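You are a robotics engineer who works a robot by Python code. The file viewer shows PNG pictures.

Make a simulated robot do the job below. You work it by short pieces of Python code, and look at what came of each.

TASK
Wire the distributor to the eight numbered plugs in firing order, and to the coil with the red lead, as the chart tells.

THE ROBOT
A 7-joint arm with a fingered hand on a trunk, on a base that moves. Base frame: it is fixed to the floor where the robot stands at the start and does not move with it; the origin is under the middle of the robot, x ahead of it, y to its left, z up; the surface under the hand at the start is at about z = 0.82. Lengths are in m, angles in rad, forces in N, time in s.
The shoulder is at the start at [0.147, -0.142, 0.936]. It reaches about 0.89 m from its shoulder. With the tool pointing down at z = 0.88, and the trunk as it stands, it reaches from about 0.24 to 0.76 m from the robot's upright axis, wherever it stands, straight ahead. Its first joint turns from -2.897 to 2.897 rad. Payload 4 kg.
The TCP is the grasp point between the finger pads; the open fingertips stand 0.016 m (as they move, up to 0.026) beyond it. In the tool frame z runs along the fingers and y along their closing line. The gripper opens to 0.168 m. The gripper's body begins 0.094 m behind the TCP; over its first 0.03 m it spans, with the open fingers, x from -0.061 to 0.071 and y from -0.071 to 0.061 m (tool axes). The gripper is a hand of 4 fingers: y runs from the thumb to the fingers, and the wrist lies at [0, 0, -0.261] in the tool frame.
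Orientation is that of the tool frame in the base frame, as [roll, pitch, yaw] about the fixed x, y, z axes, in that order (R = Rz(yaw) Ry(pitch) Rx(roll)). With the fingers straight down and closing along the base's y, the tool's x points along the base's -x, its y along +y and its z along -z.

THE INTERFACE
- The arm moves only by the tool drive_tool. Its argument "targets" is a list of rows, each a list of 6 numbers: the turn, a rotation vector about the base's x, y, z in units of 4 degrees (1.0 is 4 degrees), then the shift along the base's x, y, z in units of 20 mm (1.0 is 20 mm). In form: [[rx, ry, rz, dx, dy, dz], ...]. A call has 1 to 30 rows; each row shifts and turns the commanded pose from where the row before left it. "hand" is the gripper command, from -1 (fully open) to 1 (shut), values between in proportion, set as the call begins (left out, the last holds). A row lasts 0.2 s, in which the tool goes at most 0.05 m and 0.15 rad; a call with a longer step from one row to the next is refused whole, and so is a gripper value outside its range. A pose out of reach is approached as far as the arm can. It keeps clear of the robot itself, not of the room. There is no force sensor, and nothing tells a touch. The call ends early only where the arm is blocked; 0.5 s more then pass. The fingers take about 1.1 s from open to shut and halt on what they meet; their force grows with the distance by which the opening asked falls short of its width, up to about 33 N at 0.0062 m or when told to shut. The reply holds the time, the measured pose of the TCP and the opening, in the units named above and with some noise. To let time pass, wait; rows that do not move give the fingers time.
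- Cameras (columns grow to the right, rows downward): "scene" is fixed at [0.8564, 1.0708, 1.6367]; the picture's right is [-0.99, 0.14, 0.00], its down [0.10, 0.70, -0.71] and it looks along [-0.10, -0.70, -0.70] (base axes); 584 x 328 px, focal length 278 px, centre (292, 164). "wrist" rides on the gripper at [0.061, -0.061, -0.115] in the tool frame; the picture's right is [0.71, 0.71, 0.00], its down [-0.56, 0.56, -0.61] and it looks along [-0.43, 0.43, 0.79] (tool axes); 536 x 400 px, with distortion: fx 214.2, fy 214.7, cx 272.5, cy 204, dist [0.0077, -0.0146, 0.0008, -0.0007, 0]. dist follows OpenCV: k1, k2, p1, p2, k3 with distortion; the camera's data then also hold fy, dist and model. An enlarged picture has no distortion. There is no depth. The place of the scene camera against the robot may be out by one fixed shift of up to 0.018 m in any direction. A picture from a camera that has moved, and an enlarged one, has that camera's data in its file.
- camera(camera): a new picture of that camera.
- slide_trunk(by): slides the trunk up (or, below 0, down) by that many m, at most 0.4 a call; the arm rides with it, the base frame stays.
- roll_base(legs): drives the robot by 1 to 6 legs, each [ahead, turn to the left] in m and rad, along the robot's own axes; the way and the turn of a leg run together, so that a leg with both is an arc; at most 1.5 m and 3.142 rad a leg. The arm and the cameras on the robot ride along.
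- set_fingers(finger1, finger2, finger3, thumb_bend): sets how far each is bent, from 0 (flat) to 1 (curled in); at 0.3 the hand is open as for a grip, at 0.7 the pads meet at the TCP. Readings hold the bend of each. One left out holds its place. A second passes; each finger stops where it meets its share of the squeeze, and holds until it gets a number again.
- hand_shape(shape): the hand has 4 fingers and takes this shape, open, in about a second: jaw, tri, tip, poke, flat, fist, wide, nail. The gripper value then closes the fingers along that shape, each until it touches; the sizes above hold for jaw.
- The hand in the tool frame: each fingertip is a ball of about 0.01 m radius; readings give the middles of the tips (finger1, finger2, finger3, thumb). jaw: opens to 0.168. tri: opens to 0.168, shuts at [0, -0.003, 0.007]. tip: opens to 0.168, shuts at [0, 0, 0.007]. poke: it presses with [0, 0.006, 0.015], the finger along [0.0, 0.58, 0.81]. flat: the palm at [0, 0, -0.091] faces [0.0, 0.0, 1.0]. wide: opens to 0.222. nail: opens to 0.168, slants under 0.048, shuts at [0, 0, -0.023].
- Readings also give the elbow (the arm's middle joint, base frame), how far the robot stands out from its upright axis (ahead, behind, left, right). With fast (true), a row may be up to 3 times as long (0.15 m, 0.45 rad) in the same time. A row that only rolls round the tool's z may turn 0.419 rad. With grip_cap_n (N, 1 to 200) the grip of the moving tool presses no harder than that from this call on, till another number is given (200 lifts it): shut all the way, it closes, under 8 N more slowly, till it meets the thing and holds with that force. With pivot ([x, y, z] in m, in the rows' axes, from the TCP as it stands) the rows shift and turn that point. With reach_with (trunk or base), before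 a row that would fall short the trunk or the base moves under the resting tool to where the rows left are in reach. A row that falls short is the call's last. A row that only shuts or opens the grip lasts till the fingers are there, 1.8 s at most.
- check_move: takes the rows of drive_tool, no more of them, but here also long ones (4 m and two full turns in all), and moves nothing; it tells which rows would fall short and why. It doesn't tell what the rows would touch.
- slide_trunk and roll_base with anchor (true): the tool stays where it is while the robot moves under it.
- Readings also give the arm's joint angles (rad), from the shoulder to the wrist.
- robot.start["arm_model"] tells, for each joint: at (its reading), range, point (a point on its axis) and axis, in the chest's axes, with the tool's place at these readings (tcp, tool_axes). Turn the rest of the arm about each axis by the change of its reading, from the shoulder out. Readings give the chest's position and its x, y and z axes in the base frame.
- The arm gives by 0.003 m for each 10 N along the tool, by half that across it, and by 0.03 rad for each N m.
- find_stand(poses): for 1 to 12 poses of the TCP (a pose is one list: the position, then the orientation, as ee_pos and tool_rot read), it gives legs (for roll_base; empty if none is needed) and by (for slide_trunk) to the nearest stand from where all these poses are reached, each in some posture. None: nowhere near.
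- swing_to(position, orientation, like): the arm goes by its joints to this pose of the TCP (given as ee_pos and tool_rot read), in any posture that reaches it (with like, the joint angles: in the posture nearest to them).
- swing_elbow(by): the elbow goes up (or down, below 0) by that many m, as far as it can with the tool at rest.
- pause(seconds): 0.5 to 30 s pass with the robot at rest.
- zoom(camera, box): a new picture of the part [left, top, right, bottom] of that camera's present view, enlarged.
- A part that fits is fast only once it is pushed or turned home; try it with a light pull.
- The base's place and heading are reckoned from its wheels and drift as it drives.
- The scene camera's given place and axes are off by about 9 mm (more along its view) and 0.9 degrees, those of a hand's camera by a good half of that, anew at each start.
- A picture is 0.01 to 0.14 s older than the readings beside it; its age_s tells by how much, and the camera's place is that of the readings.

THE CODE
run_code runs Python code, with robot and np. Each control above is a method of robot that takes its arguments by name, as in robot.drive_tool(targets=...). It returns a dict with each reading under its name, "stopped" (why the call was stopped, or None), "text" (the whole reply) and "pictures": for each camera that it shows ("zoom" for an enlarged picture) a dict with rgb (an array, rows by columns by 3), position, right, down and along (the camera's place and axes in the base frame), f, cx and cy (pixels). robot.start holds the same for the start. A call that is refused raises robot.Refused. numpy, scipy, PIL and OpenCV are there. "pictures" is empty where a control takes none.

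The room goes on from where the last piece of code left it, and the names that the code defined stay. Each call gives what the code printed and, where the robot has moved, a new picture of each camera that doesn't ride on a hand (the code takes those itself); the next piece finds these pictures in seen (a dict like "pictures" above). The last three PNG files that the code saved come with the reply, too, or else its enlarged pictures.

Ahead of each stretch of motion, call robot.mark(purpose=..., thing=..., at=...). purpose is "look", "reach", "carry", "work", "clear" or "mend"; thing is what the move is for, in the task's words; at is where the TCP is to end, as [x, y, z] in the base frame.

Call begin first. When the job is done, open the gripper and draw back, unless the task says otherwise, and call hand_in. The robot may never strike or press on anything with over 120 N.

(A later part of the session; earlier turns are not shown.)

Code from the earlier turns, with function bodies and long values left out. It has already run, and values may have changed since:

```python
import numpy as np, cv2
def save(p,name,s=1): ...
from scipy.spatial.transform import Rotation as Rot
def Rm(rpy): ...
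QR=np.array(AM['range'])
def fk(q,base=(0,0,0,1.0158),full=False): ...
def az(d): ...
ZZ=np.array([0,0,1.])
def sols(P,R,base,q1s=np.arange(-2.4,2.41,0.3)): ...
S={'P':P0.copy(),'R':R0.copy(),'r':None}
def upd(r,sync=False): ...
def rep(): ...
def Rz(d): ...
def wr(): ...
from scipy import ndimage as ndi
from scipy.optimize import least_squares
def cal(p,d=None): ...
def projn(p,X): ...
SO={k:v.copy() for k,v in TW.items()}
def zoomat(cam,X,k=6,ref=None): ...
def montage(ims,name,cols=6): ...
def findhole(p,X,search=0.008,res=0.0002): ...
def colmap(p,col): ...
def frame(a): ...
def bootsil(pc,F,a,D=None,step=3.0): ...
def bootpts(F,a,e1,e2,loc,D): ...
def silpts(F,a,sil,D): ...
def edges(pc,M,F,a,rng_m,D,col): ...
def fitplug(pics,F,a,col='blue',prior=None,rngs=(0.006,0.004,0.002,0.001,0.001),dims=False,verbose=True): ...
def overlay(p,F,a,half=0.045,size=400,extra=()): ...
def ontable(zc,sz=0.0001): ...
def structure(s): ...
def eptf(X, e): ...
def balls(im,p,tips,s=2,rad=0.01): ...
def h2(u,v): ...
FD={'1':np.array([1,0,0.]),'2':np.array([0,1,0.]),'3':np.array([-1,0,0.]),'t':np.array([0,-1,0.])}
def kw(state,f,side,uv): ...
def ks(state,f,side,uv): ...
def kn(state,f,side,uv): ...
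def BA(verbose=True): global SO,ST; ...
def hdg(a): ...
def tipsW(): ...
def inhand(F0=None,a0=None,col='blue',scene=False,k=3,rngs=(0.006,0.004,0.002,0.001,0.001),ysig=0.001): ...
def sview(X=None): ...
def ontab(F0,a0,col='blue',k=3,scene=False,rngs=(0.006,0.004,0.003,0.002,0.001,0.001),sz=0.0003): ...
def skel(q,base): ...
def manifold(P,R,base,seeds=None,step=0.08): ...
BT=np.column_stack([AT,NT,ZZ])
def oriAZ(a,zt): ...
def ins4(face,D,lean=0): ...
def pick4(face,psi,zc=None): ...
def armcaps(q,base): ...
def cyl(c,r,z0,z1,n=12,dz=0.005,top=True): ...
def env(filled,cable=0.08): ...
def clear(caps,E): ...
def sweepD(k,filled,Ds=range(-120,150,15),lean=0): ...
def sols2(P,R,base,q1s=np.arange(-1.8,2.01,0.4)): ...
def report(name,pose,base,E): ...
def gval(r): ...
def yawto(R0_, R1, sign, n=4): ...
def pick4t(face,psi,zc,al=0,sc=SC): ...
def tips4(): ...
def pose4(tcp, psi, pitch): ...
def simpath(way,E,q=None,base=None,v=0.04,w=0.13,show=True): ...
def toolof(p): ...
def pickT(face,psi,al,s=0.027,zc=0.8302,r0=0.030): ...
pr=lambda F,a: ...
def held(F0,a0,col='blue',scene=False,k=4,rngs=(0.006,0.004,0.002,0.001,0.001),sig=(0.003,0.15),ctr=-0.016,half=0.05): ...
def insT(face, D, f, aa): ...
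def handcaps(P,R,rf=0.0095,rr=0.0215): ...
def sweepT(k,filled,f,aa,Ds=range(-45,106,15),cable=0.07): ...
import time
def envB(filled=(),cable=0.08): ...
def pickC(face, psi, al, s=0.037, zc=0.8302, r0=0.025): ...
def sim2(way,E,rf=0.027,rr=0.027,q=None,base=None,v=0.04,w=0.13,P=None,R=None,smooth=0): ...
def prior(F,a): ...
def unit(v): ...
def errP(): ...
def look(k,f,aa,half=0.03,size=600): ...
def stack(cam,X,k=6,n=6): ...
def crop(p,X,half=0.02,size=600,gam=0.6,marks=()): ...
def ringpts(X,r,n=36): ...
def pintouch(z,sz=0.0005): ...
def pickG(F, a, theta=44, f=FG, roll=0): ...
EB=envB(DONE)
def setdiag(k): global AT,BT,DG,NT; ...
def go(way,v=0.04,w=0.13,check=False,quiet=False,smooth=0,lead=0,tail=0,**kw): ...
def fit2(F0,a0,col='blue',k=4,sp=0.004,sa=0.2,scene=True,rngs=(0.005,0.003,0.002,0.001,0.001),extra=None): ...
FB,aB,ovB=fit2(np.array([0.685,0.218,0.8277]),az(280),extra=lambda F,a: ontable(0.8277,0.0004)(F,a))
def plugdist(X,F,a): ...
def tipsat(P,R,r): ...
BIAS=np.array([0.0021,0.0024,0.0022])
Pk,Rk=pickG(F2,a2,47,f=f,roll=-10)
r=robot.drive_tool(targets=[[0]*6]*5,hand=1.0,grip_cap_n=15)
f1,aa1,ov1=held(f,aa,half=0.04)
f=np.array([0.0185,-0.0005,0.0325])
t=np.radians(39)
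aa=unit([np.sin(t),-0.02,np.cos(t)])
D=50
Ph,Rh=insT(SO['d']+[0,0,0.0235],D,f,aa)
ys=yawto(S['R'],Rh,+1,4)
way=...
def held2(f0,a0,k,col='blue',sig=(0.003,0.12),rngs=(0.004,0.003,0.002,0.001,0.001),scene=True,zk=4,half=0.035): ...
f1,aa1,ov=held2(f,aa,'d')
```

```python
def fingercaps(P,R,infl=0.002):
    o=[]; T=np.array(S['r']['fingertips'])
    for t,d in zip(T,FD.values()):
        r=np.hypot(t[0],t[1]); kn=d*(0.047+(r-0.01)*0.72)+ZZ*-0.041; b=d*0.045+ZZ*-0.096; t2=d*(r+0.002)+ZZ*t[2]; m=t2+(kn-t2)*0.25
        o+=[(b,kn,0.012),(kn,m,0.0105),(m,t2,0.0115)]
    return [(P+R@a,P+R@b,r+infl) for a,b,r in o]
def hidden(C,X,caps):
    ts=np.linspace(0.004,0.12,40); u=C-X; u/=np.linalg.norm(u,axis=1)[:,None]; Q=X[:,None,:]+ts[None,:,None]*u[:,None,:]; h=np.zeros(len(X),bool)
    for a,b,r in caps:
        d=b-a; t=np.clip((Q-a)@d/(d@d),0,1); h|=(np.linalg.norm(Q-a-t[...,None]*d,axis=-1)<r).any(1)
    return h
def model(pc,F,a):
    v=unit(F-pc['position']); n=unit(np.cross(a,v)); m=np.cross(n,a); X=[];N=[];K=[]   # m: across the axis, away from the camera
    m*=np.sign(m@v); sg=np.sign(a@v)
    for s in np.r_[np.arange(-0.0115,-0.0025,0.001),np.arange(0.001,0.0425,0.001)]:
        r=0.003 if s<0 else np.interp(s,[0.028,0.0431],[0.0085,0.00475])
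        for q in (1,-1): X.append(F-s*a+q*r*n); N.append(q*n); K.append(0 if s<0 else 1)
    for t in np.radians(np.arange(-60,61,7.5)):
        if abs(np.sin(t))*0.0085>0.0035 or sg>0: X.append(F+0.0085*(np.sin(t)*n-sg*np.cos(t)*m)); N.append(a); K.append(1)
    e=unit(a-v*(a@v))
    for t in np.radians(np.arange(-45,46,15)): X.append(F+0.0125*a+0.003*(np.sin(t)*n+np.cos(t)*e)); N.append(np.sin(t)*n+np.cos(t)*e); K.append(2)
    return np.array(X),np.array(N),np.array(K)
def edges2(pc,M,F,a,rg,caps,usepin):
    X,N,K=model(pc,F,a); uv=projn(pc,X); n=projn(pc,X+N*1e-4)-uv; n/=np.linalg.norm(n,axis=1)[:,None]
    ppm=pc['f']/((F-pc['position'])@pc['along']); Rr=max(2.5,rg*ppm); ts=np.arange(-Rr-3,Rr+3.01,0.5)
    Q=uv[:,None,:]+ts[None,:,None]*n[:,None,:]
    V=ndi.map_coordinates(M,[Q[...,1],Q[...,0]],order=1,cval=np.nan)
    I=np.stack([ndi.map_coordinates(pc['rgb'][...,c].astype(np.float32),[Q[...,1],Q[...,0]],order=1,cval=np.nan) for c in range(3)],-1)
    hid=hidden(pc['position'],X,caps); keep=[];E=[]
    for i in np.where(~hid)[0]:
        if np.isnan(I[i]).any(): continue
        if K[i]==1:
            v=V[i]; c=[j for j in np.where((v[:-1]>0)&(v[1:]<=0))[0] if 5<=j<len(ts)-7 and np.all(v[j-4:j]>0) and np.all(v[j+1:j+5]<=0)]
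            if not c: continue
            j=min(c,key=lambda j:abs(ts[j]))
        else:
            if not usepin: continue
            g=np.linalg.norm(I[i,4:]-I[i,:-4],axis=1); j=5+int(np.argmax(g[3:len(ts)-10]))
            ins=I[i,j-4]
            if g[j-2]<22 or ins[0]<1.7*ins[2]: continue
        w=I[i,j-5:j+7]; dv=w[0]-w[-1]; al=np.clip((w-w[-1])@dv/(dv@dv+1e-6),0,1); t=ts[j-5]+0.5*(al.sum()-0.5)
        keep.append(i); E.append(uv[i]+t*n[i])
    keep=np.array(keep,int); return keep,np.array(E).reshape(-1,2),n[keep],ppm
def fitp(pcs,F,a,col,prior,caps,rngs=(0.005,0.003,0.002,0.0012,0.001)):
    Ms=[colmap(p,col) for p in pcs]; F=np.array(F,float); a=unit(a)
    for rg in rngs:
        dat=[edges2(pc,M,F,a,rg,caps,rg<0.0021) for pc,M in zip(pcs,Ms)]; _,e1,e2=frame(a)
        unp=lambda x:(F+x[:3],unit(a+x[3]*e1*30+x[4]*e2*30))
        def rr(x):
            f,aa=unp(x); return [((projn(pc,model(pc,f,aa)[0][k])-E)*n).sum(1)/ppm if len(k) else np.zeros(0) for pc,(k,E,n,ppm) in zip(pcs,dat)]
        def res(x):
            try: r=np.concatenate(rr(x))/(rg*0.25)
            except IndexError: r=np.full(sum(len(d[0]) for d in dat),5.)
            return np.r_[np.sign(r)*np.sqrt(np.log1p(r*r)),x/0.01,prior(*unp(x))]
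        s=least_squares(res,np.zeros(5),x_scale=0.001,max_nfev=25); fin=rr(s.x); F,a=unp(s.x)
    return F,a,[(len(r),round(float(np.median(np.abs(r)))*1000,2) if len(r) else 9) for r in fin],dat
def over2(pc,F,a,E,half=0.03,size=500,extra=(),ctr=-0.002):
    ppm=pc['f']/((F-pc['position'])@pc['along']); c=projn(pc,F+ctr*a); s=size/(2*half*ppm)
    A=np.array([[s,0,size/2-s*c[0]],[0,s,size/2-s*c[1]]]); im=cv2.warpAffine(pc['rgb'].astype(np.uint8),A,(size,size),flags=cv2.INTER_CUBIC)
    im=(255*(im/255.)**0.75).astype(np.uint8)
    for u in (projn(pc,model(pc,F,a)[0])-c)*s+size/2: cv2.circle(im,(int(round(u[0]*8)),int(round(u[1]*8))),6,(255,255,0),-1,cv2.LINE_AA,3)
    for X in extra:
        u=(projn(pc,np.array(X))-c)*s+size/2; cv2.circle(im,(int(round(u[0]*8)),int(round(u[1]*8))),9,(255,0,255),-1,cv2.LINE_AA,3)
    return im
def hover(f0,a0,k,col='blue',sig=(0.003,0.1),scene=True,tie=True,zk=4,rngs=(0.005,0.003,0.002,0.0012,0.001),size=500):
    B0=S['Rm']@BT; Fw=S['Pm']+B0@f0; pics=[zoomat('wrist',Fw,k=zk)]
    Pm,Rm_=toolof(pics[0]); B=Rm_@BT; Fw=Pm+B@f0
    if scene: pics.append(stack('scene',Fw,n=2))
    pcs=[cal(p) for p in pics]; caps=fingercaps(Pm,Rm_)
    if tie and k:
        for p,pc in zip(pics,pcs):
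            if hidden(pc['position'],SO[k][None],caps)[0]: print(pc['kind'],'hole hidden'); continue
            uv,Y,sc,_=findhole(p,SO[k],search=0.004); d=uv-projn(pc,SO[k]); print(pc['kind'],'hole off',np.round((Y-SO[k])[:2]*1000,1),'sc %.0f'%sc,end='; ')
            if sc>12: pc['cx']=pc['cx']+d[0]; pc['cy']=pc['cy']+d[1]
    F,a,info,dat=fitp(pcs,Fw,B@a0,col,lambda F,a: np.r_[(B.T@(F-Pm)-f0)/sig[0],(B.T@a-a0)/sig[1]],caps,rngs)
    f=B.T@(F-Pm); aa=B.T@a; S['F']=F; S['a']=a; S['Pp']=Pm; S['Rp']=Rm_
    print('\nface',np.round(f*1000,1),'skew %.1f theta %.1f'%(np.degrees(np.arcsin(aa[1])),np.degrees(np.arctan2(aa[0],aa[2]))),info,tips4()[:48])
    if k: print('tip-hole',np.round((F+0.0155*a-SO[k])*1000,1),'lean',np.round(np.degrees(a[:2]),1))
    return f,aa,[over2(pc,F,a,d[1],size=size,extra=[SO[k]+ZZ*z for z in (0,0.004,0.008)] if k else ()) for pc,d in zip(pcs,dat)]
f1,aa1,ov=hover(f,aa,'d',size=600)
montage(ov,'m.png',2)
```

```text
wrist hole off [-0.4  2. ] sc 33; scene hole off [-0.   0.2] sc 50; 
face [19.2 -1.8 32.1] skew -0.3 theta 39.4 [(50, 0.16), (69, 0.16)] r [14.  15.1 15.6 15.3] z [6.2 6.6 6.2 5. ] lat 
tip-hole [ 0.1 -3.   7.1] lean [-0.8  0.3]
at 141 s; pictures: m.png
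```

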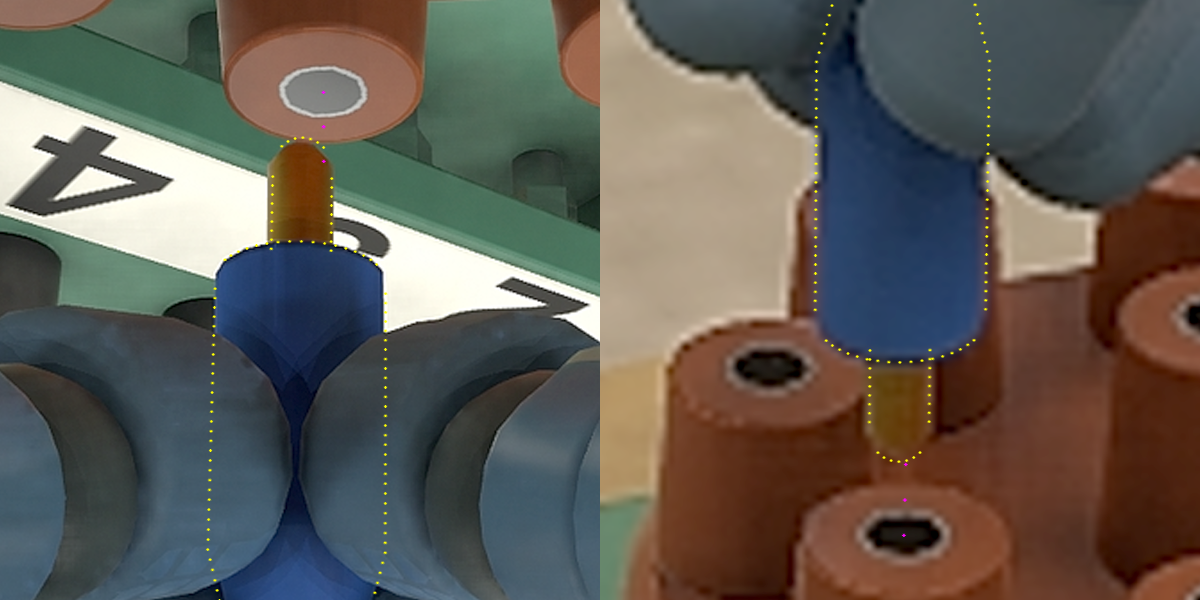

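```python
def seatview(k,half=0.02,size=400):
    p=stack('scene',SO[k],n=3); return crop(p,SO[k]+[0,0,0.005],half=half,size=size,marks=ringpts(SO[k],0.0085,24))
def enter(k,thing,dxy=None,depth=0.006,straighten=True):
    # from the last hover fit: put the plug upright over the hole, then the pin 'depth' into it
    F,a=S['F'],S['a']; tip=F+0.0155*a; dR=np.eye(3)
    if straighten: ax=np.cross(a,-ZZ); dR=Rot.from_rotvec(ax/np.linalg.norm(ax)*np.arcsin(np.linalg.norm(ax))).as_matrix()
    R1=dR@S['R']; Pa=S['P']+(dR-np.eye(3))@(S['Pp']-tip)+(SO[k]-tip)
    if dxy is not None: Pa[:2]+=dxy
    robot.mark(purpose='work',thing=thing,at=list(map(float,Pa-[0,0,0.0155]+BIAS)))
    S['e0']=errP()[2]; S['Pa']=Pa
    go([(Pa+[0,0,0.0025],R1,0.006),(Pa-[0,0,depth],R1,0.004)],w=0.05,quiet=True)
    load=(errP()[2]-S['e0'])*1000; print('entered, extra give mm %.1f'%load,tips4()[:48]); return load
def press(k,over=0.0095):
    go([(S['Pa']-[0,0,0.0155+over],S['R'],0.004)],quiet=True)
    print('pressed, give mm %.1f'%((errP()[2]-S['e0'])*1000),'xy',np.round(errP()[:2]*1000,1),tips4()[:48])
load=enter('d','first blue lead into the cap tower for cylinder 6',dxy=[0,-0.0002])
i1=seatview('d')
if load<2.5:
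    press('d'); time.sleep(0.2); i2=seatview('d'); montage([i1,i2,cv2.resize(zoomat('wrist',SO['d'],k=4)['rgb'][:,68:468],(400,400))],'m.png',3)
else: montage([i1,cv2.resize(zoomat('wrist',SO['d'],k=4)['rgb'][:,68:468],(400,400))],'m.png',2)
```

```text
entered, extra give mm 1.5 r [14.  15.1 15.6 15.3] z [6.2 6.6 6.2 5. ] lat 
pressed, give mm 8.0 xy [1.9 1.7] r [12.9 15.1 15.6 14.3] z [5.  6.6 6.2 5.6] lat
at 144 s; pictures: scene, m.png
```

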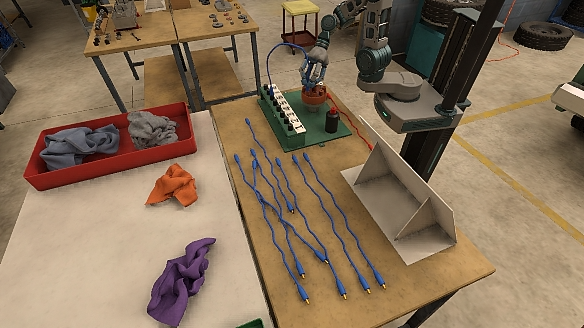

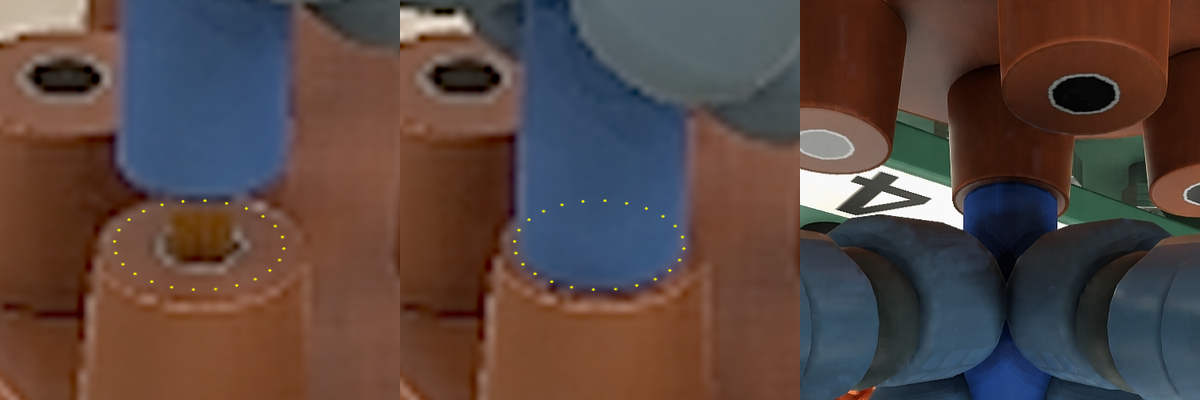

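```python
def pull(k,up=0.0022):
    d=errP()[2]-BIAS[2]
    go([(S['P']+[0,0,d+up],S['R'],0.005)],quiet=True); print('pull, give mm %.1f'%((errP()[2]-BIAS[2])*1000),tips4()[:48])
pull('d'); time.sleep(0.2)
def wide(X=(0.68,0.0,0.98),half=0.27,size=600,k=3):
    X=np.array(X); return crop(zoomat('scene',X,k=k),X,half=half,gam=0.9,size=size)
montage([seatview('d',size=600),wide(k=2.4)],'m.png',2)
```

```text
pull, give mm -0.3 r [13.8 15.1 15.6 15. ] z [4.8 6.6 6.2 5.1] lat
at 145 s; pictures: scene, m.png
```

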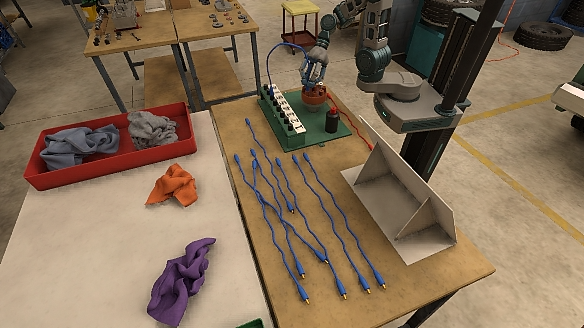

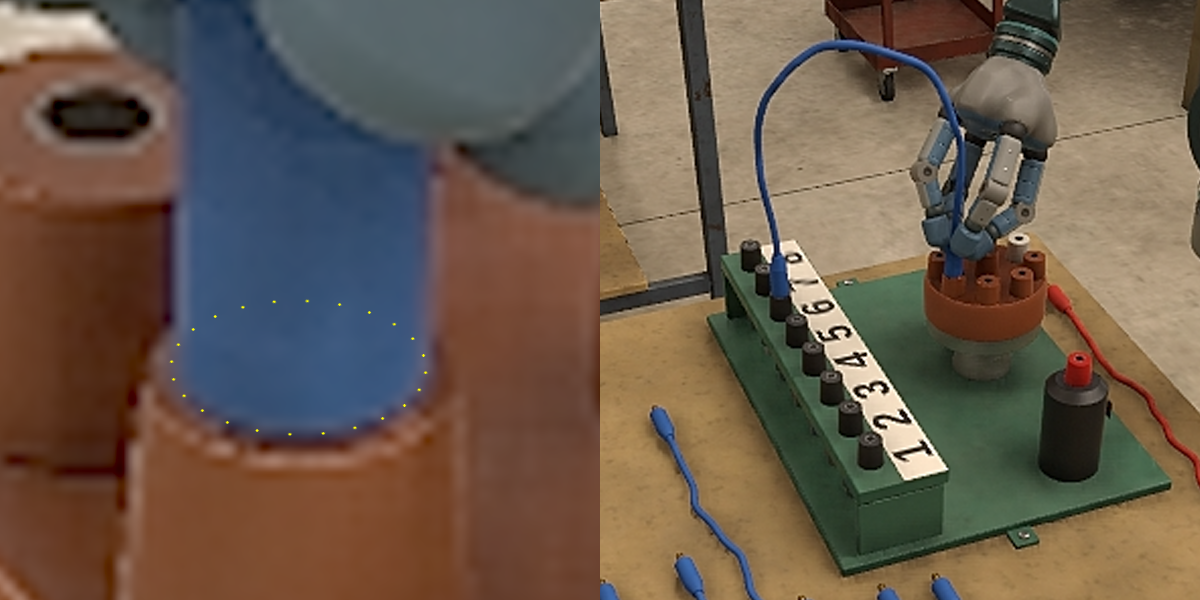

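```python
DONE={'6','d'}; EB=envB(DONE)
NE={'B':(0.681,0.215,282),'C':(0.73,0.227,280),'D':(0.80,0.233,280),'E':(0.90,0.164,278),'F':(0.898,0.23,278),'G':(0.972,0.187,278),'H':(0.921,-0.07,278)}
print(np.round(fk(np.zeros(7),S['base'],True)[2],3))
def best(P,R,base,E=None):
    o=[]
    for q in sols(P,R,base,np.arange(-1.8,1.81,0.3)):
        m=np.min(np.minimum(q-QR[:,0],QR[:,1]-q)[:6]); sk=skel(q,base).min(); o.append((min(m,0.4)+min(sk-0.065,0.03)*10,m,sk,q))
    return max(o,key=lambda x:x[0]) if o else None
t0=time.time()
for bx in (0.12,0.2,0.27):
    for k,(x,y,psi) in NE.items():
        P,R=pickC(np.array([x,y,0.8277]),psi,40,s=0.04); b=best(P,R,(bx,0,0,1.104))
        print(bx,k,'none' if b is None else ('m %.2f sk %.3f'%b[1:3],np.round(b[3],2)))
print(time.time()-t0)
```

```text
[[0.181 0.    0.945]
 [0.348 0.001 1.025]
 [0.348 0.001 1.105]
 [0.383 0.001 1.367]
 [0.348 0.001 1.579]
 [0.348 0.001 1.653]
 [0.348 0.001 1.723]]
0.12 B ('m 0.38 sk 0.036', array([-0.9 ,  0.08,  1.09,  1.26,  1.08,  0.93, -2.61]))
0.12 C none
0.12 D none
0.12 E none
0.12 F none
0.12 G none
0.12 H none
0.2 B ('m 0.62 sk 0.065', array([-0.9 , -0.04,  0.86,  1.73,  0.85,  0.88, -2.21]))
0.2 C ('m 0.42 sk 0.082', array([-0.9 ,  0.03,  1.04,  1.36,  1.05,  0.97, -2.48]))
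0.2 D none
0.2 E none
0.2 F none
0.2 G none
0.2 H ('m 0.44 sk 0.238', array([-0.3 , -0.  ,  1.18,  1.04,  1.03,  0.74, -2.98]))
0.27 B ('m 0.58 sk 0.080', array([-0.9 , -0.18,  0.73,  1.98,  0.7 ,  0.87, -1.93]))
0.27 C ('m 0.57 sk 0.105', array([-1.2 ,  0.33,  0.9 ,  1.64,  0.89,  0.88, -2.29]))
0.27 D ('m 0.39 sk 0.103', array([-0.9 ,  0.02,  1.06,  1.32,  1.07,  0.98, -2.51]))
0.27 E none
0.27 F none
0.27 G none
0.27 H ('m 0.60 sk 0.188', array([-0.9 ,  0.78,  1.05,  1.29,  0.87,  0.57, -2.94]))
5.304525136947632
at 145 s; pictures: none, as the robot has not moved
```

```python
FG=np.array([0.0185,0,0.0325]); t=np.radians(39); aaG=np.array([np.sin(t),0,np.cos(t)])
def listsol(P,R,base):
    o=[]
    for q in sols2(P,R,base,np.arange(-1.8,2.21,0.2)):
        m=np.min(np.minimum(q-QR[:,0],QR[:,1]-q)[:6]); o.append('%.1f:%.2f'%(q[0],m))
    return ' '.join(o)
for base in [(0.17,0,0,1.104),(0.2,0,0,1.104)]:
    print(base)
    for k,Ds in [('e',(45,60,80)),('c',(0,20,40)),('b',(-20,0,20)),('f',(60,80)),('C',(10,30)),('g',(40,80)),('W',(10,40,70)),('a',(-30,0,30)),('coil',(-20,20,60))]:
        for D in Ds: print(' ',k,D,listsol(*insT(SO[k]+[0,0,0.01],D,FG,aaG),base))
```

```text
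(0.17, 0, 0, 1.104)
  e 45 -1.0:0.07 -0.8:0.22 -0.6:0.30 -0.4:0.36 -0.2:0.36 -0.0:0.22 0.2:0.10 0.4:0.02 1.0:0.01 1.2:0.10 1.4:0.21 1.6:0.34 1.8:0.48 2.0:0.64 2.2:0.54
  e 60 -0.6:0.03 -0.4:0.20 -0.2:0.31 -0.0:0.38 0.2:0.28 0.4:0.19 0.6:0.15 0.8:0.15 1.0:0.19 1.2:0.28 1.4:0.39 1.6:0.53 1.8:0.59 2.0:0.55 2.2:0.49
  e 80 -0.2:0.02 -0.0:0.21 0.2:0.31 0.4:0.36 0.6:0.38 0.8:0.40 1.0:0.41 1.2:0.41 1.4:0.39 1.6:0.35 1.8:0.26 2.0:0.07
  c 0 -1.0:0.00 1.6:0.07 1.8:0.01
  c 20 -0.8:0.07 -0.6:0.06 1.6:0.02 1.8:0.14 2.0:0.25 2.2:0.14
  c 40 -1.0:0.00 -0.8:0.14 -0.6:0.28 -0.4:0.17 -0.2:0.03 1.6:0.11 1.8:0.24 2.0:0.37 2.2:0.37
  b -20 
  b 0 
  b 20 -0.6:0.01 1.8:0.01 2.0:0.11 2.2:0.17
  f 60 -0.4:0.06 -0.2:0.22 -0.0:0.33 0.2:0.36 0.4:0.25 0.6:0.19 0.8:0.17 1.0:0.19 1.2:0.26 1.4:0.37 1.6:0.50 1.8:0.55 2.0:0.51 2.2:0.45
  f 80 -0.0:0.11 0.2:0.26 0.4:0.33 0.6:0.36 0.8:0.38 1.0:0.38 1.2:0.38 1.4:0.36 1.6:0.32 1.8:0.23 2.0:0.05
  C 10 -0.8:0.00 -0.6:0.10 -0.4:0.00 1.8:0.08 2.0:0.19 2.2:0.18
  C 30 -0.8:0.05 -0.6:0.18 -0.4:0.24 -0.2:0.10 1.6:0.03 1.8:0.15 2.0:0.28 2.2:0.41
  g 40 -0.8:0.04 -0.6:0.19 -0.4:0.32 -0.2:0.38 -0.0:0.25 0.2:0.11 1.4:0.01 1.6:0.12 1.8:0.25 2.0:0.39 2.2:0.54
  g 80 -0.0:0.15 0.2:0.30 0.4:0.37 0.6:0.34 0.8:0.32 1.0:0.34 1.2:0.40 1.4:0.39 1.6:0.36 1.8:0.30 2.0:0.19
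  W 10 -0.4:0.05 2.0:0.04 2.2:0.15
  W 40 -0.6:0.10 -0.4:0.25 -0.2:0.30 -0.0:0.15 0.2:0.02 1.8:0.11 2.0:0.24 2.2:0.38
  W 70 -0.2:0.24 -0.0:0.37 0.2:0.29 0.4:0.18 0.6:0.10 0.8:0.07 1.0:0.08 1.2:0.13 1.4:0.23 1.6:0.35 1.8:0.48 2.0:0.45 2.2:0.39
  a -30 
  a 0 
  a 30 -0.6:0.01 -0.4:0.13 -0.2:0.04 2.0:0.09 2.2:0.21
  coil -20 
  coil 20 
  coil 60 -1.0:0.06 -0.8:0.05 1.4:0.01 1.6:0.13 1.8:0.25 2.0:0.22 2.2:0.10
(0.2, 0, 0, 1.104)
  e 45 -0.8:0.14 -0.6:0.30 -0.4:0.36 -0.2:0.32 -0.0:0.17 0.2:0.05 1.4:0.09 1.6:0.22 1.8:0.35 2.0:0.50 2.2:0.57
  e 60 -0.6:0.06 -0.4:0.22 -0.2:0.32 -0.0:0.34 0.2:0.22 0.4:0.12 0.6:0.06 0.8:0.05 1.0:0.09 1.2:0.16 1.4:0.27 1.6:0.40 1.8:0.55 2.0:0.57 2.2:0.52
  e 80 -0.2:0.11 -0.0:0.27 0.2:0.35 0.4:0.34 0.6:0.29 0.8:0.29 1.0:0.34 1.2:0.43 1.4:0.42 1.6:0.39 1.8:0.33 2.0:0.23
  c 0 
  c 20 -0.6:0.02 1.8:0.03 2.0:0.14 2.2:0.14
  c 40 -0.8:0.03 -0.6:0.16 -0.4:0.14 -0.2:0.01 1.6:0.00 1.8:0.12 2.0:0.25 2.2:0.37
  b -20 
  b 0 
  b 20 2.0:0.01 2.2:0.10
  f 60 -0.4:0.08 -0.2:0.24 -0.0:0.35 0.2:0.30 0.4:0.19 0.6:0.11 0.8:0.08 1.0:0.10 1.2:0.15 1.4:0.25 1.6:0.37 1.8:0.52 2.0:0.53 2.2:0.48
  f 80 -0.0:0.19 0.2:0.32 0.4:0.37 0.6:0.33 0.8:0.31 1.0:0.34 1.2:0.41 1.4:0.39 1.6:0.36 1.8:0.30 2.0:0.20
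  C 10 2.0:0.08 2.2:0.18
  C 30 -0.6:0.07 -0.4:0.19 -0.2:0.09 1.8:0.04 2.0:0.16 2.2:0.29
  g 40 -0.6:0.10 -0.4:0.25 -0.2:0.37 -0.0:0.23 0.2:0.10 1.6:0.02 1.8:0.14 2.0:0.27 2.2:0.41
  g 80 -0.0:0.24 0.2:0.37 0.4:0.34 0.6:0.26 0.8:0.23 1.0:0.24 1.2:0.30 1.4:0.40 1.6:0.39 1.8:0.34 2.0:0.27 2.2:0.13
  W 10 2.2:0.03
  W 40 -0.6:0.01 -0.4:0.15 -0.2:0.29 -0.0:0.15 0.2:0.02 1.8:0.00 2.0:0.13 2.2:0.26
  W 70 -0.4:0.02 -0.2:0.29 -0.0:0.40 0.2:0.25 0.4:0.13 0.6:0.04 1.2:0.04 1.4:0.12 1.6:0.23 1.8:0.37 2.0:0.46 2.2:0.42
  a -30 
  a 0 
  a 30 -0.4:0.00 -0.2:0.06 2.2:0.10
  coil -20 
  coil 20 
  coil 60 -0.8:0.01 1.6:0.02 1.8:0.13 2.0:0.21 2.2:0.09
at 145 s; pictures: none, as the robot has not moved
```

```python
def archpts(k1,k2,top=None):
    A,B=SO[k1]+[0,0,0.043],SO[k2]+[0,0,0.043]; L=np.linalg.norm((A-B)[:2]); h=top or np.sqrt(max(0.52**2-L**2,0))/2*0.86
    t=np.linspace(0,np.pi,70); u=(1-np.cos(t))/2; z=np.sin(t)**0.7*h
    return A+(B-A)*u[:,None]+ZZ*z[:,None]
ARCH={('d','6'):archpts('d','6')}
def envA(filled):
    pts,names=envB(filled)
    for k,v in ARCH.items(): pts=np.concatenate([pts,v]); names=names+['arch'+k[0]]*len(v)
    return pts,names
EA=envA(DONE); print(ARCH[('d','6')][:,2].max())
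X=np.array((0.68,0.0,0.98)); p=zoomat('scene',X,k=2.4); montage([crop(p,X,half=0.27,gam=0.9,marks=ARCH[('d','6')])],'m.png',1)
P0=S['P'].copy(); R0=S['R'].copy()
Pk,Rk=pickC(FB,275,40,s=0.04)
Pv,Rv=pickC(FB,262,12,s=0.04)
ys=yawto(R0,Rv,+1,4)
way=[(P0-az(50)*0.04+[0,0,0.018],R0,0.018),(np.array([0.545,-0.10,1.07]),ys[0],0.03),(np.array([0.535,0.0,1.08]),ys[1]),(np.array([0.585,0.17,1.03]),Rv)]
q=sim2(way,EA,0.029,0.029,smooth=1)
b2=(S['base'][0]+0.09,0,0.002,1.104)
w2=[(Pk+[0,0,0.05],Rk),(Pk,Rk)]
sim2(w2,EA,0.027,0.027,q=q,base=b2,P=way[-1][0]+[0.09,0,0],R=Rv)
print(clear(armcaps(q,b2),EA),skel(q,b2))
```

```text
1.19846876396016
rows 11 unreached 0 margin 0.10 skel 0.153 arm (0.118, 'link1', 'coil') hand (0.0056, 'tip3', 'Pd', array([ 0.601, -0.088,  0.999])) q [-0.66  0.13  0.    2.    0.52  1.23 -2.17]
rows 6 unreached 0 margin 0.47 skel 0.081 arm (0.041, 'j5', 'chart') hand (0.0393, 'tipt', 'plate', array([0.677, 0.231, 0.927])) q [-0.83 -0.11  0.89  1.66  0.86  0.98 -2.14]
(0.06625764678150464, 'link1', 'coil') [0.242 0.259 0.259 0.209]
at 145 s; pictures: m.png
```

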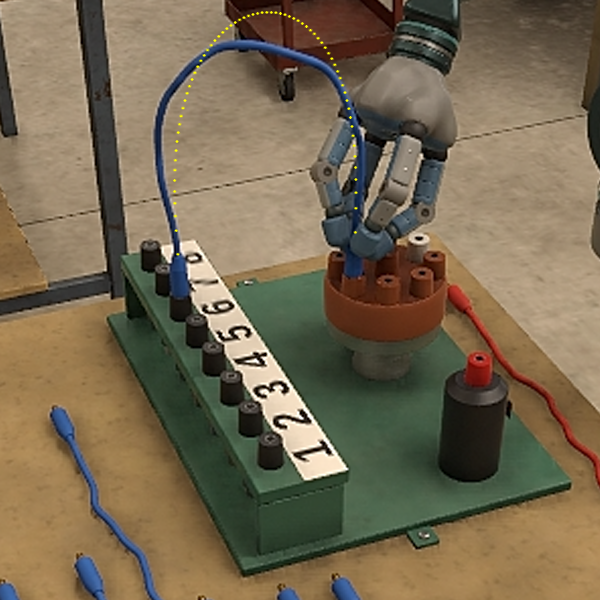

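```python
robot.mark(purpose='clear',thing='first blue lead at the cap',at=list(map(float,way[1][0])))
r=go(way,smooth=1,lead=2,hand=gval(0.028))
montage([wide(k=2.4),seatview('d',size=600)],'m.png',2)
```

```text
t 150.1 pos [0.5855 0.1705 1.0317] err mm [0.5 0.5 1.7] deg [ 0.25  0.   -0.15] q [-0.66  0.13  0.01  1.97  0.52  1.24 -2.18] base [0.1215 0.0003 0.002  1.1052] bend [0.61, 0.61, 0.61, 0.62]
at 150 s; pictures: scene, m.png
```

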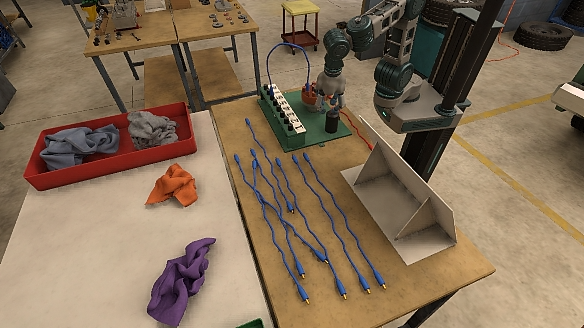

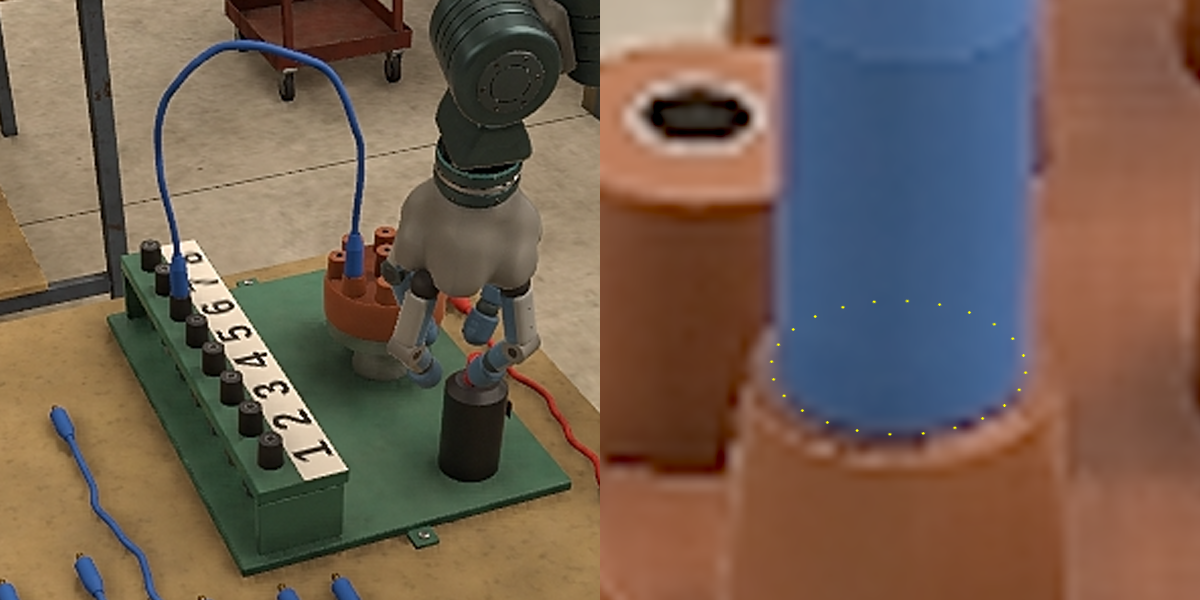

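```python
robot.mark(purpose='reach',thing='second blue lead, near plug',at=list(map(float,Pk)))
def roll(d,turn=0):
    b0=np.array(S['base']); r=robot.roll_base(legs=[[d,turn]]); e=errP().copy(); upd(r); b1=np.array(S['base'])
    Rb=Rz(np.degrees(b1[2]-b0[2])); S['P']=Rb@(S['P']-[b0[0],b0[1],0])+[b1[0],b1[1],0]; S['R']=Rb@S['R']
    if r['stopped']: print('STOPPED',r['text'])
    rep()
roll(0.09)
pre=Pk+[0,0.003,0.05]
sim2([(pre,Rk)],EA,0.027,0.027)
```

```text
t 151.0 pos [0.6783 0.1724 1.0305] err mm [9.  4.9 0.5] deg [ 0.16  0.22 -0.1 ] q [-0.66  0.14  0.02  1.97  0.52  1.24 -2.18] base [ 0.2061 -0.0031  0.004   1.1045] bend [0.61, 0.61, 0.61, 0.62]
rows 5 unreached 0 margin 0.43 skel 0.096 arm (0.043, 'j5', 'chart') hand (0.0412, 'tipt', 'plate', array([0.676, 0.228, 0.934])) q [-0.82 -0.14  0.81  1.6   1.04  1.08 -2.33]
at 151 s; pictures: scene
```

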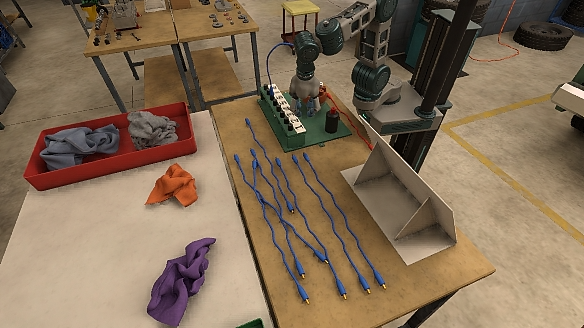

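```python
print(S['r']['text'][:900])
print('fk',fk(S['q'],S['base'])[0])
w=wr(); save(w,'w.png',1.5)
FBw,aBw,ov=ontab(FB,aB,k=4)
ps=zoomat('scene',FB); FBs,aBs=fitplug([ps],FB,aB,'blue',ontable(0.8277,0.0002))
print('wrist-scene',np.round((FBw-FBs)*1000,1))
montage(ov+[overlay(ps,FBs,aBs)],'m.png',2)
```

```text
t: 151.0
ee_pos: [0.6783, 0.1724, 1.0305]
tool_rot: [-2.997, -0.149, -2.506]
finger_gap: 0.036
shape: jaw
bend: [0.61, 0.61, 0.61, 0.62]
fingertips: [[0.0281, -0.0006, 0.0068], [0.0004, 0.0274, 0.0067], [-0.0279, -0.0002, 0.0068], [-0.0001, -0.0276, 0.0065]]
joint angles: [-0.661, 0.136, 0.017, 1.97, 0.524, 1.244, -2.178]
elbow: [0.434, 0.1242, 1.3657]
trunk travel left (down, up): [-0.589, 0.001]
robot x, y, heading: [0.2061, -0.0031, 0.004]
stands out: [0.538, 0.255, 0.274, 0.267]
chest position: [0.2115, -0.0007, 1.1045]
chest axes: [[1.0, 0.0031, -0.0021], [-0.0031, 1.0, -0.0002], [0.0021, 0.0002, 1.0]]
fk [0.6734 0.1693 1.0321]
F [0.6786 0.2159 0.8276] a [ 0.2125 -0.9772  0.0005] n,res [(82, 0.11)] 
heading 282.3 in tool [-0.0559  0.0628  0.1898] [ 0.4046 -0.8943  0.1911]
F [0.6809 0.215  0.8277] a [ 0.2015 -0.9795 -0.0005] n,res [(56, 0.15)] 
wrist-scene [-2.2  0.9 -0.1]
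at 151 s; pictures: w.png, m.png
```

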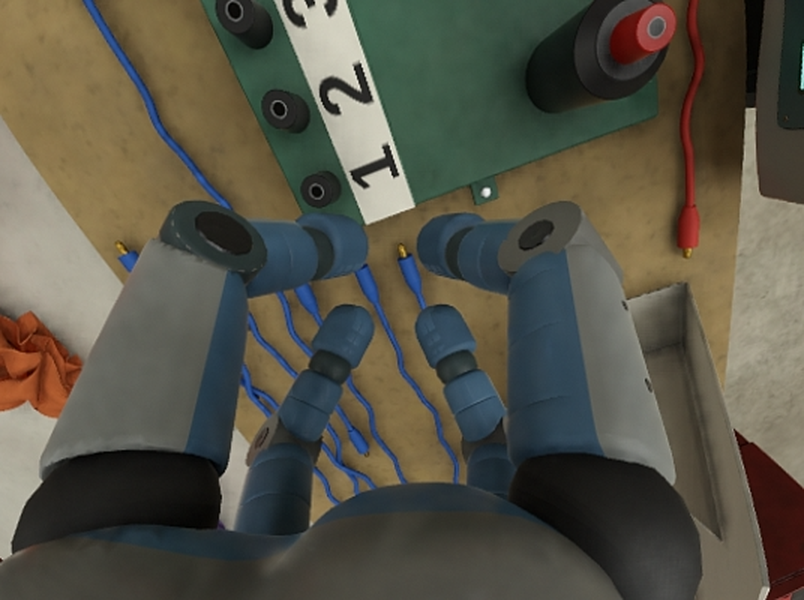

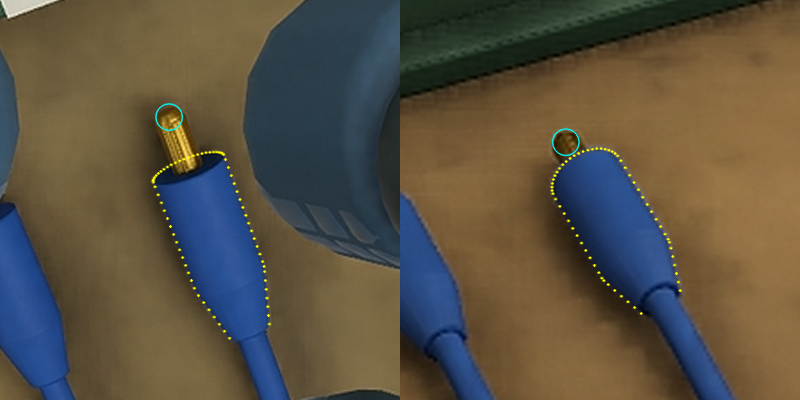

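```python
def upd(r,sync=False):
    S['r']=r; S['Pm']=np.array(r['ee_pos']); S['Rm']=Rm(r['tool_rot']); S['q']=np.array(r['joint angles'])
    c=r['chest position']; x=r['chest axes'][0]; S['base']=(c[0],c[1],float(np.arctan2(x[1],x[0])),c[2])
    if sync: S['P']=S['Pm']-BIAS; S['R']=S['Rm'].copy()
upd(S['r']); S['P']=np.array([0.6757,0.170,1.03])
Pk,Rk=pickC(FBs,278,40,s=0.043,zc=0.8302,r0=0.026)
pre=Pk+[0,0.003,0.04]
q=sim2([(pre+[0,-0.005,0.04],Rk),(pre,Rk),(Pk,Rk)],EA,0.027,0.027)
go([(pre+[0,-0.005,0.04]-BIAS,Rk),(pre-BIAS,Rk,0.02)],hand=gval(0.026))
print(skel(S['q'],S['base']),tips4())
FB2,aB2,ov=ontab(FBs,aBs,k=4)
montage(ov+[wide((0.55,0.33,1.0),0.2,400)],'m.png',2)
```

```text
rows 7 unreached 0 margin 0.41 skel 0.075 arm (0.031, 'j5', 'chart') hand (0.0536, 'tipt', 'board', array([0.676, 0.251, 0.847])) q [-0.85 -0.11  0.87  1.7   0.85  0.95 -2.14]
t 153.7 pos [0.6746 0.2554 0.8853] err mm [0.9 3.4 0.5] deg [ 0.1   0.11 -0.12] q [-0.82 -0.16  0.79  1.68  0.95  1.03 -2.26] base [ 0.2083 -0.0003  0.0025  1.1043] bend [0.63, 0.63, 0.63, 0.63]
[0.158 0.088 0.093 0.15 ] r [24.5 25.1 25.  25.4] z [6.2 5.4 6.3 7. ] lat [-0.1  0.6  0.2 -0.7] zW [0.8917 0.8701 0.869  0.8911]
F [0.6803 0.2148 0.828 ] a [ 0.2102 -0.9777 -0.0002] n,res [(134, 0.02)] 
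heading 282.1 in tool [-0.0039  0.0036  0.0702] [ 0.4886 -0.5934  0.6396]
at 154 s; pictures: scene, m.png
```

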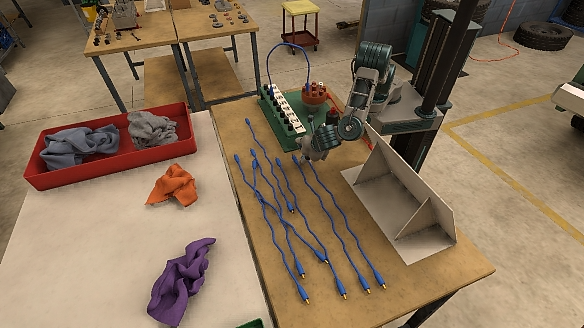

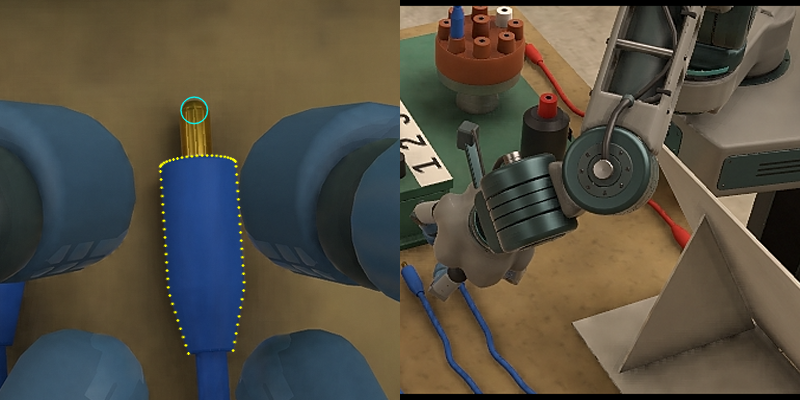

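```python
FB,aB=FB2,aB2
Pk,Rk=pickC(FB,281,40,s=0.041,zc=0.8275,r0=0.025)
e=np.array([0.0013,0.0026,0.0024])
go([(Pk-e+[0,0,0.012],Rk,0.014),(Pk-e,Rk,0.006)])
print(tips4(),'resid',np.round((S['Pm']-Pk)*1000,1),skel(S['q'],S['base']))
B=S['Rm']@BT; f=B.T@(FB-S['Pm']); aa=B.T@aB
f1,aa1,ov=hover(f,aa,None,scene=False,sig=(0.002,0.03)); print(np.round(f*1000,1))
montage([ov[0],cv2.resize(zoomat('wrist',FB-0.035*aB,k=5)['rgb'][:,68:468],(500,500))],'m.png',2)
```

```text
t 155.3 pos [0.6726 0.2513 0.846 ] err mm [0.3 4.9 4.6] deg [-0.02  0.08 -0.14] q [-0.83 -0.16  0.85  1.74  0.83  0.92 -2.14] base [ 0.2078 -0.0007  0.0025  1.1045] bend [0.63, 0.64, 0.64, 0.63]
r [24.5 23.  22.2 25.4] z [6.2 6.5 6.4 7. ] lat [-0.1 -0.7 -0.3 -0.7] zW [0.8525 0.8303 0.8311 0.8518] resid [-1.   2.3  2.2] [0.147 0.068 0.081 0.145]

face [15.2 -1.  38.1] skew -1.4 theta 46.8 [(85, 0.04)] r [24.5 23.  22.2 25.4] z [6.2 6.5 6.4 7. ] lat 
[17.  -0.7 37.8]
at 155 s; pictures: scene, m.png
```

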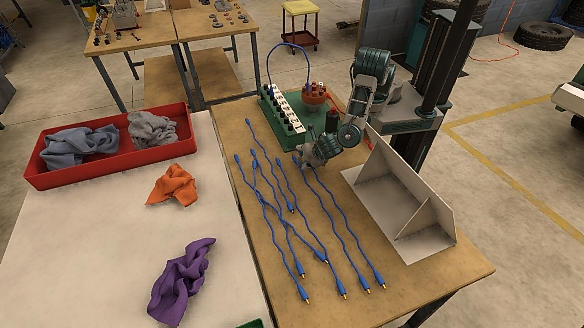

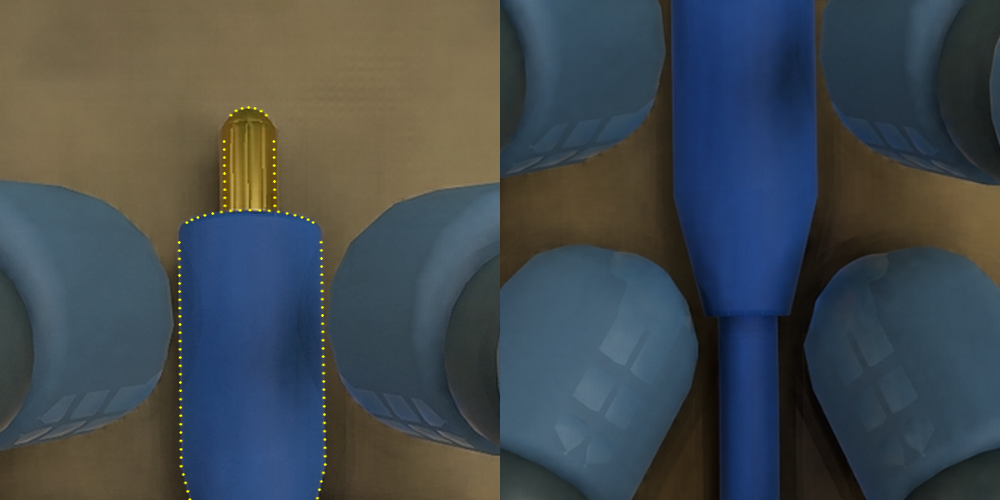

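```python
go([(S['P']+az(281)*0.004+[0.0005,0,-0.002],Rk,0.003)])
print(tips4())
r=robot.set_fingers(finger2=0.70,finger3=0.70); upd(r); rep(); print(tips4())
B=S['Rm']@BT; f=B.T@(FB-S['Pm']); aa=B.T@aB; print(np.round(f*1000,1))
f1,aa1,ov=hover(f,aa,None,scene=False,sig=(0.002,0.08))
montage([ov[0],cv2.resize(zoomat('wrist',FB-0.035*aB,k=5)['rgb'][:,68:468],(500,500))],'m.png',2)
```

```text
t 156.3 pos [0.673  0.2498 0.8445] err mm [-0.6  7.3  5.1] deg [0.36 0.08 0.01] q [-0.82 -0.16  0.84  1.76  0.81  0.9  -2.13] base [0.207  0.0011 0.0032 1.1042] bend [0.63, 0.64, 0.64, 0.63]
r [24.5 23.  22.2 25.4] z [6.2 6.5 6.4 7. ] lat [-0.1 -0.7 -0.3 -0.7] zW [0.8508 0.8288 0.8297 0.8502]
t 157.2 pos [0.6736 0.2476 0.8442] err mm [0.  5.1 4.8] deg [ 0.17  0.12 -0.16] q [-0.82 -0.15  0.85  1.76  0.81  0.9  -2.13] base [0.2074 0.001  0.0022 1.1042] bend [0.63, 0.66, 0.66, 0.63]
r [24.5 18.5 19.4 25.4] z [6.2 5.1 4.9 7. ] lat [-0.1 -0.1  0.4 -0.7] zW [0.8506 0.8319 0.8315 0.85  ]
[15.3 -0.4 33.9]

face [15.5 -0.1 35.5] skew -0.9 theta 46.5 [(76, 0.04)] r [24.5 18.5 19.4 25.4] z [6.2 5.1 4.9 7. ] lat
at 157 s; pictures: scene, m.png
```

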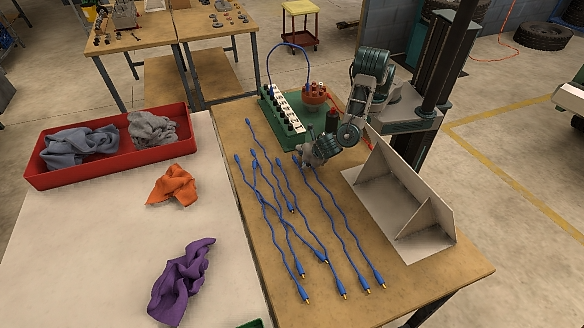

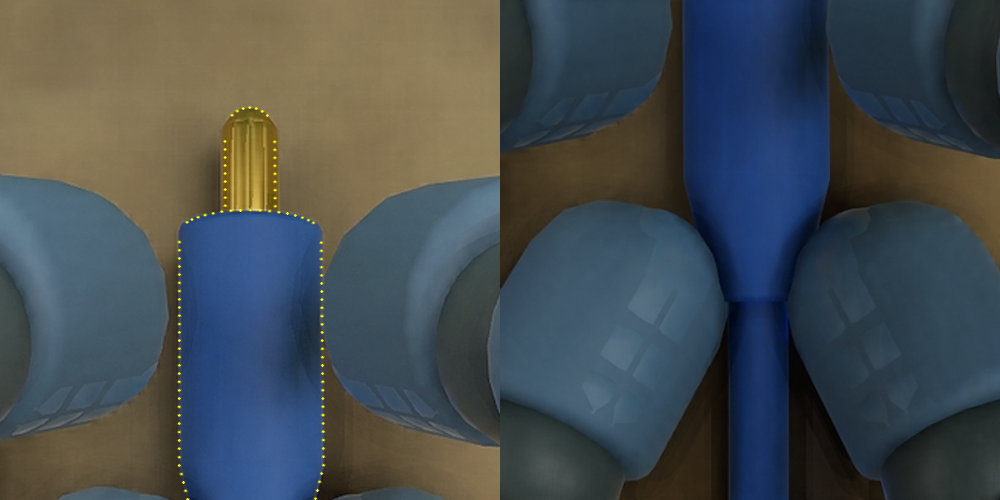

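```python
go([(S['P']+[0,0,-0.003],Rk,0.003)]); print(tips4())
r=robot.drive_tool(targets=[[0]*6]*4,hand=1.0,grip_cap_n=15); upd(r); rep(); print(tips4())
B=S['Rm']@BT; f=B.T@(FB-S['Pm']); aa=B.T@aB; print(np.round(f*1000,1))
f1,aa1,ov=hover(f,aa,None,scene=False,sig=(0.002,0.08))
z1=cv2.resize(zoomat('wrist',FB-0.035*aB,k=5)['rgb'][:,68:468],(500,500))
montage([ov[0],z1],'m.png',2)
```

```text
t 157.8 pos [0.6737 0.2476 0.8437] err mm [0.1 5.1 7.3] deg [ 0.1   0.04 -0.23] q [-0.82 -0.15  0.85  1.75  0.81  0.9  -2.13] base [0.207  0.0007 0.0026 1.1043] bend [0.63, 0.66, 0.66, 0.63]
r [24.5 18.5 19.4 25.4] z [6.2 5.1 4.9 7. ] lat [-0.1 -0.1  0.4 -0.7] zW [0.8501 0.8314 0.831  0.8495]
t 159.9 pos [0.6749 0.2461 0.8413] err mm [1.3 3.6 4.9] deg [-0.16  0.   -0.18] q [-0.82 -0.16  0.86  1.75  0.82  0.9  -2.13] base [0.2071 0.0007 0.0024 1.1042] bend [0.7, 0.67, 0.67, 0.69]
r [10.  17.4 18.1 10.2] z [6.  4.2 4.3 6.6] lat [-0.5  0.3 -0.4  0.2] zW [0.8415 0.8303 0.8299 0.841 ]
[15.7  0.6 30.6]

face [15.8  0.3 33.3] skew 0.3 theta 46.0 [(52, 0.11)] r [10.  17.4 18.1 10.2] z [6.  4.2 4.3 6.6] lat
at 160 s; pictures: scene, m.png
```

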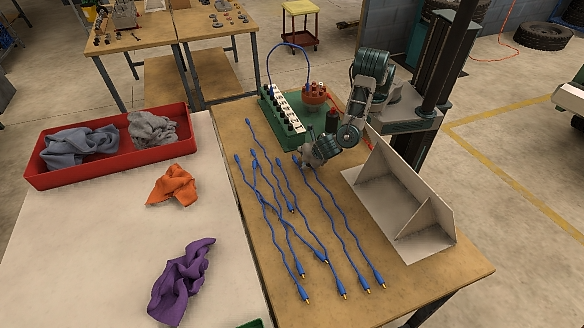

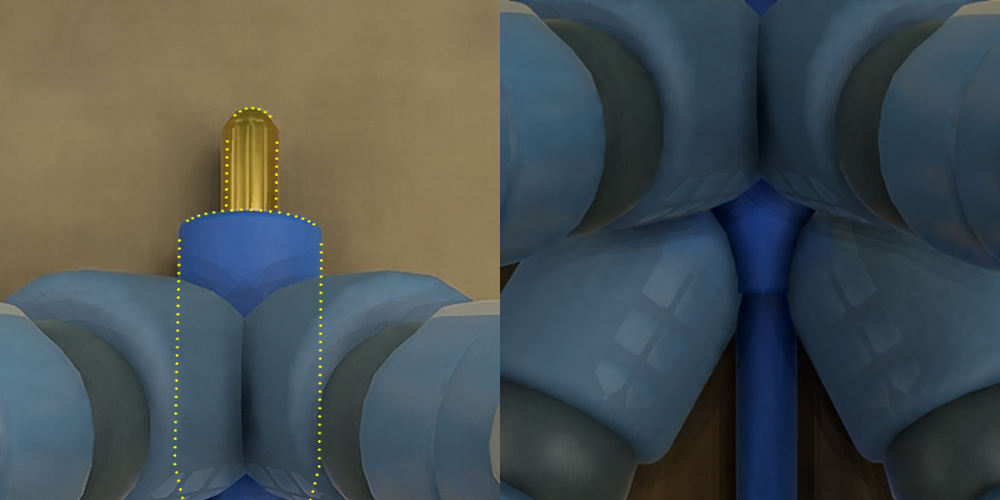

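```python
robot.mark(purpose='carry',thing='second blue lead, to plug 5',at=list(map(float,SO['5']+[0,0,0.03])))
go([(S['P']+[0,0,0.018],Rk,0.007),(S['P']+[0,-0.004,0.06],Rk,0.012)])
print(tips4())
f=np.array([0.0157,0.0003,0.0315]); t=np.radians(48); aa=unit([np.sin(t),0,np.cos(t)])
f1,aa1,ov=hover(f,aa,None,scene=False,sig=(0.002,0.1))
z1=cv2.resize(zoomat('wrist',S['F']-0.03*S['a'],k=5)['rgb'][:,68:468],(500,500))
montage([ov[0],z1,cv2.resize(sview(),(500,500))],'m.png',3)
```

```text
t 161.9 pos [0.6741 0.2432 0.8979] err mm [0.5 4.7 1.5] deg [ 0.01  0.19 -0.02] q [-0.8  -0.18  0.71  1.78  0.93  0.98 -2.27] base [ 0.2088 -0.0006  0.0026  1.105 ] bend [0.71, 0.66, 0.66, 0.69]
r [ 8.  18.2 17.7  9.3] z [4.3 5.1 5.4 5.4] lat [0.1 0.2 0.6 0.8] zW [0.8982 0.8859 0.8854 0.8983]

face [14.3  0.5 35.2] skew 1.2 theta 40.4 [(52, 0.13)] r [ 8.  18.2 17.7  9.3] z [4.3 5.1 5.4 5.4] lat
at 162 s; pictures: scene, m.png
```

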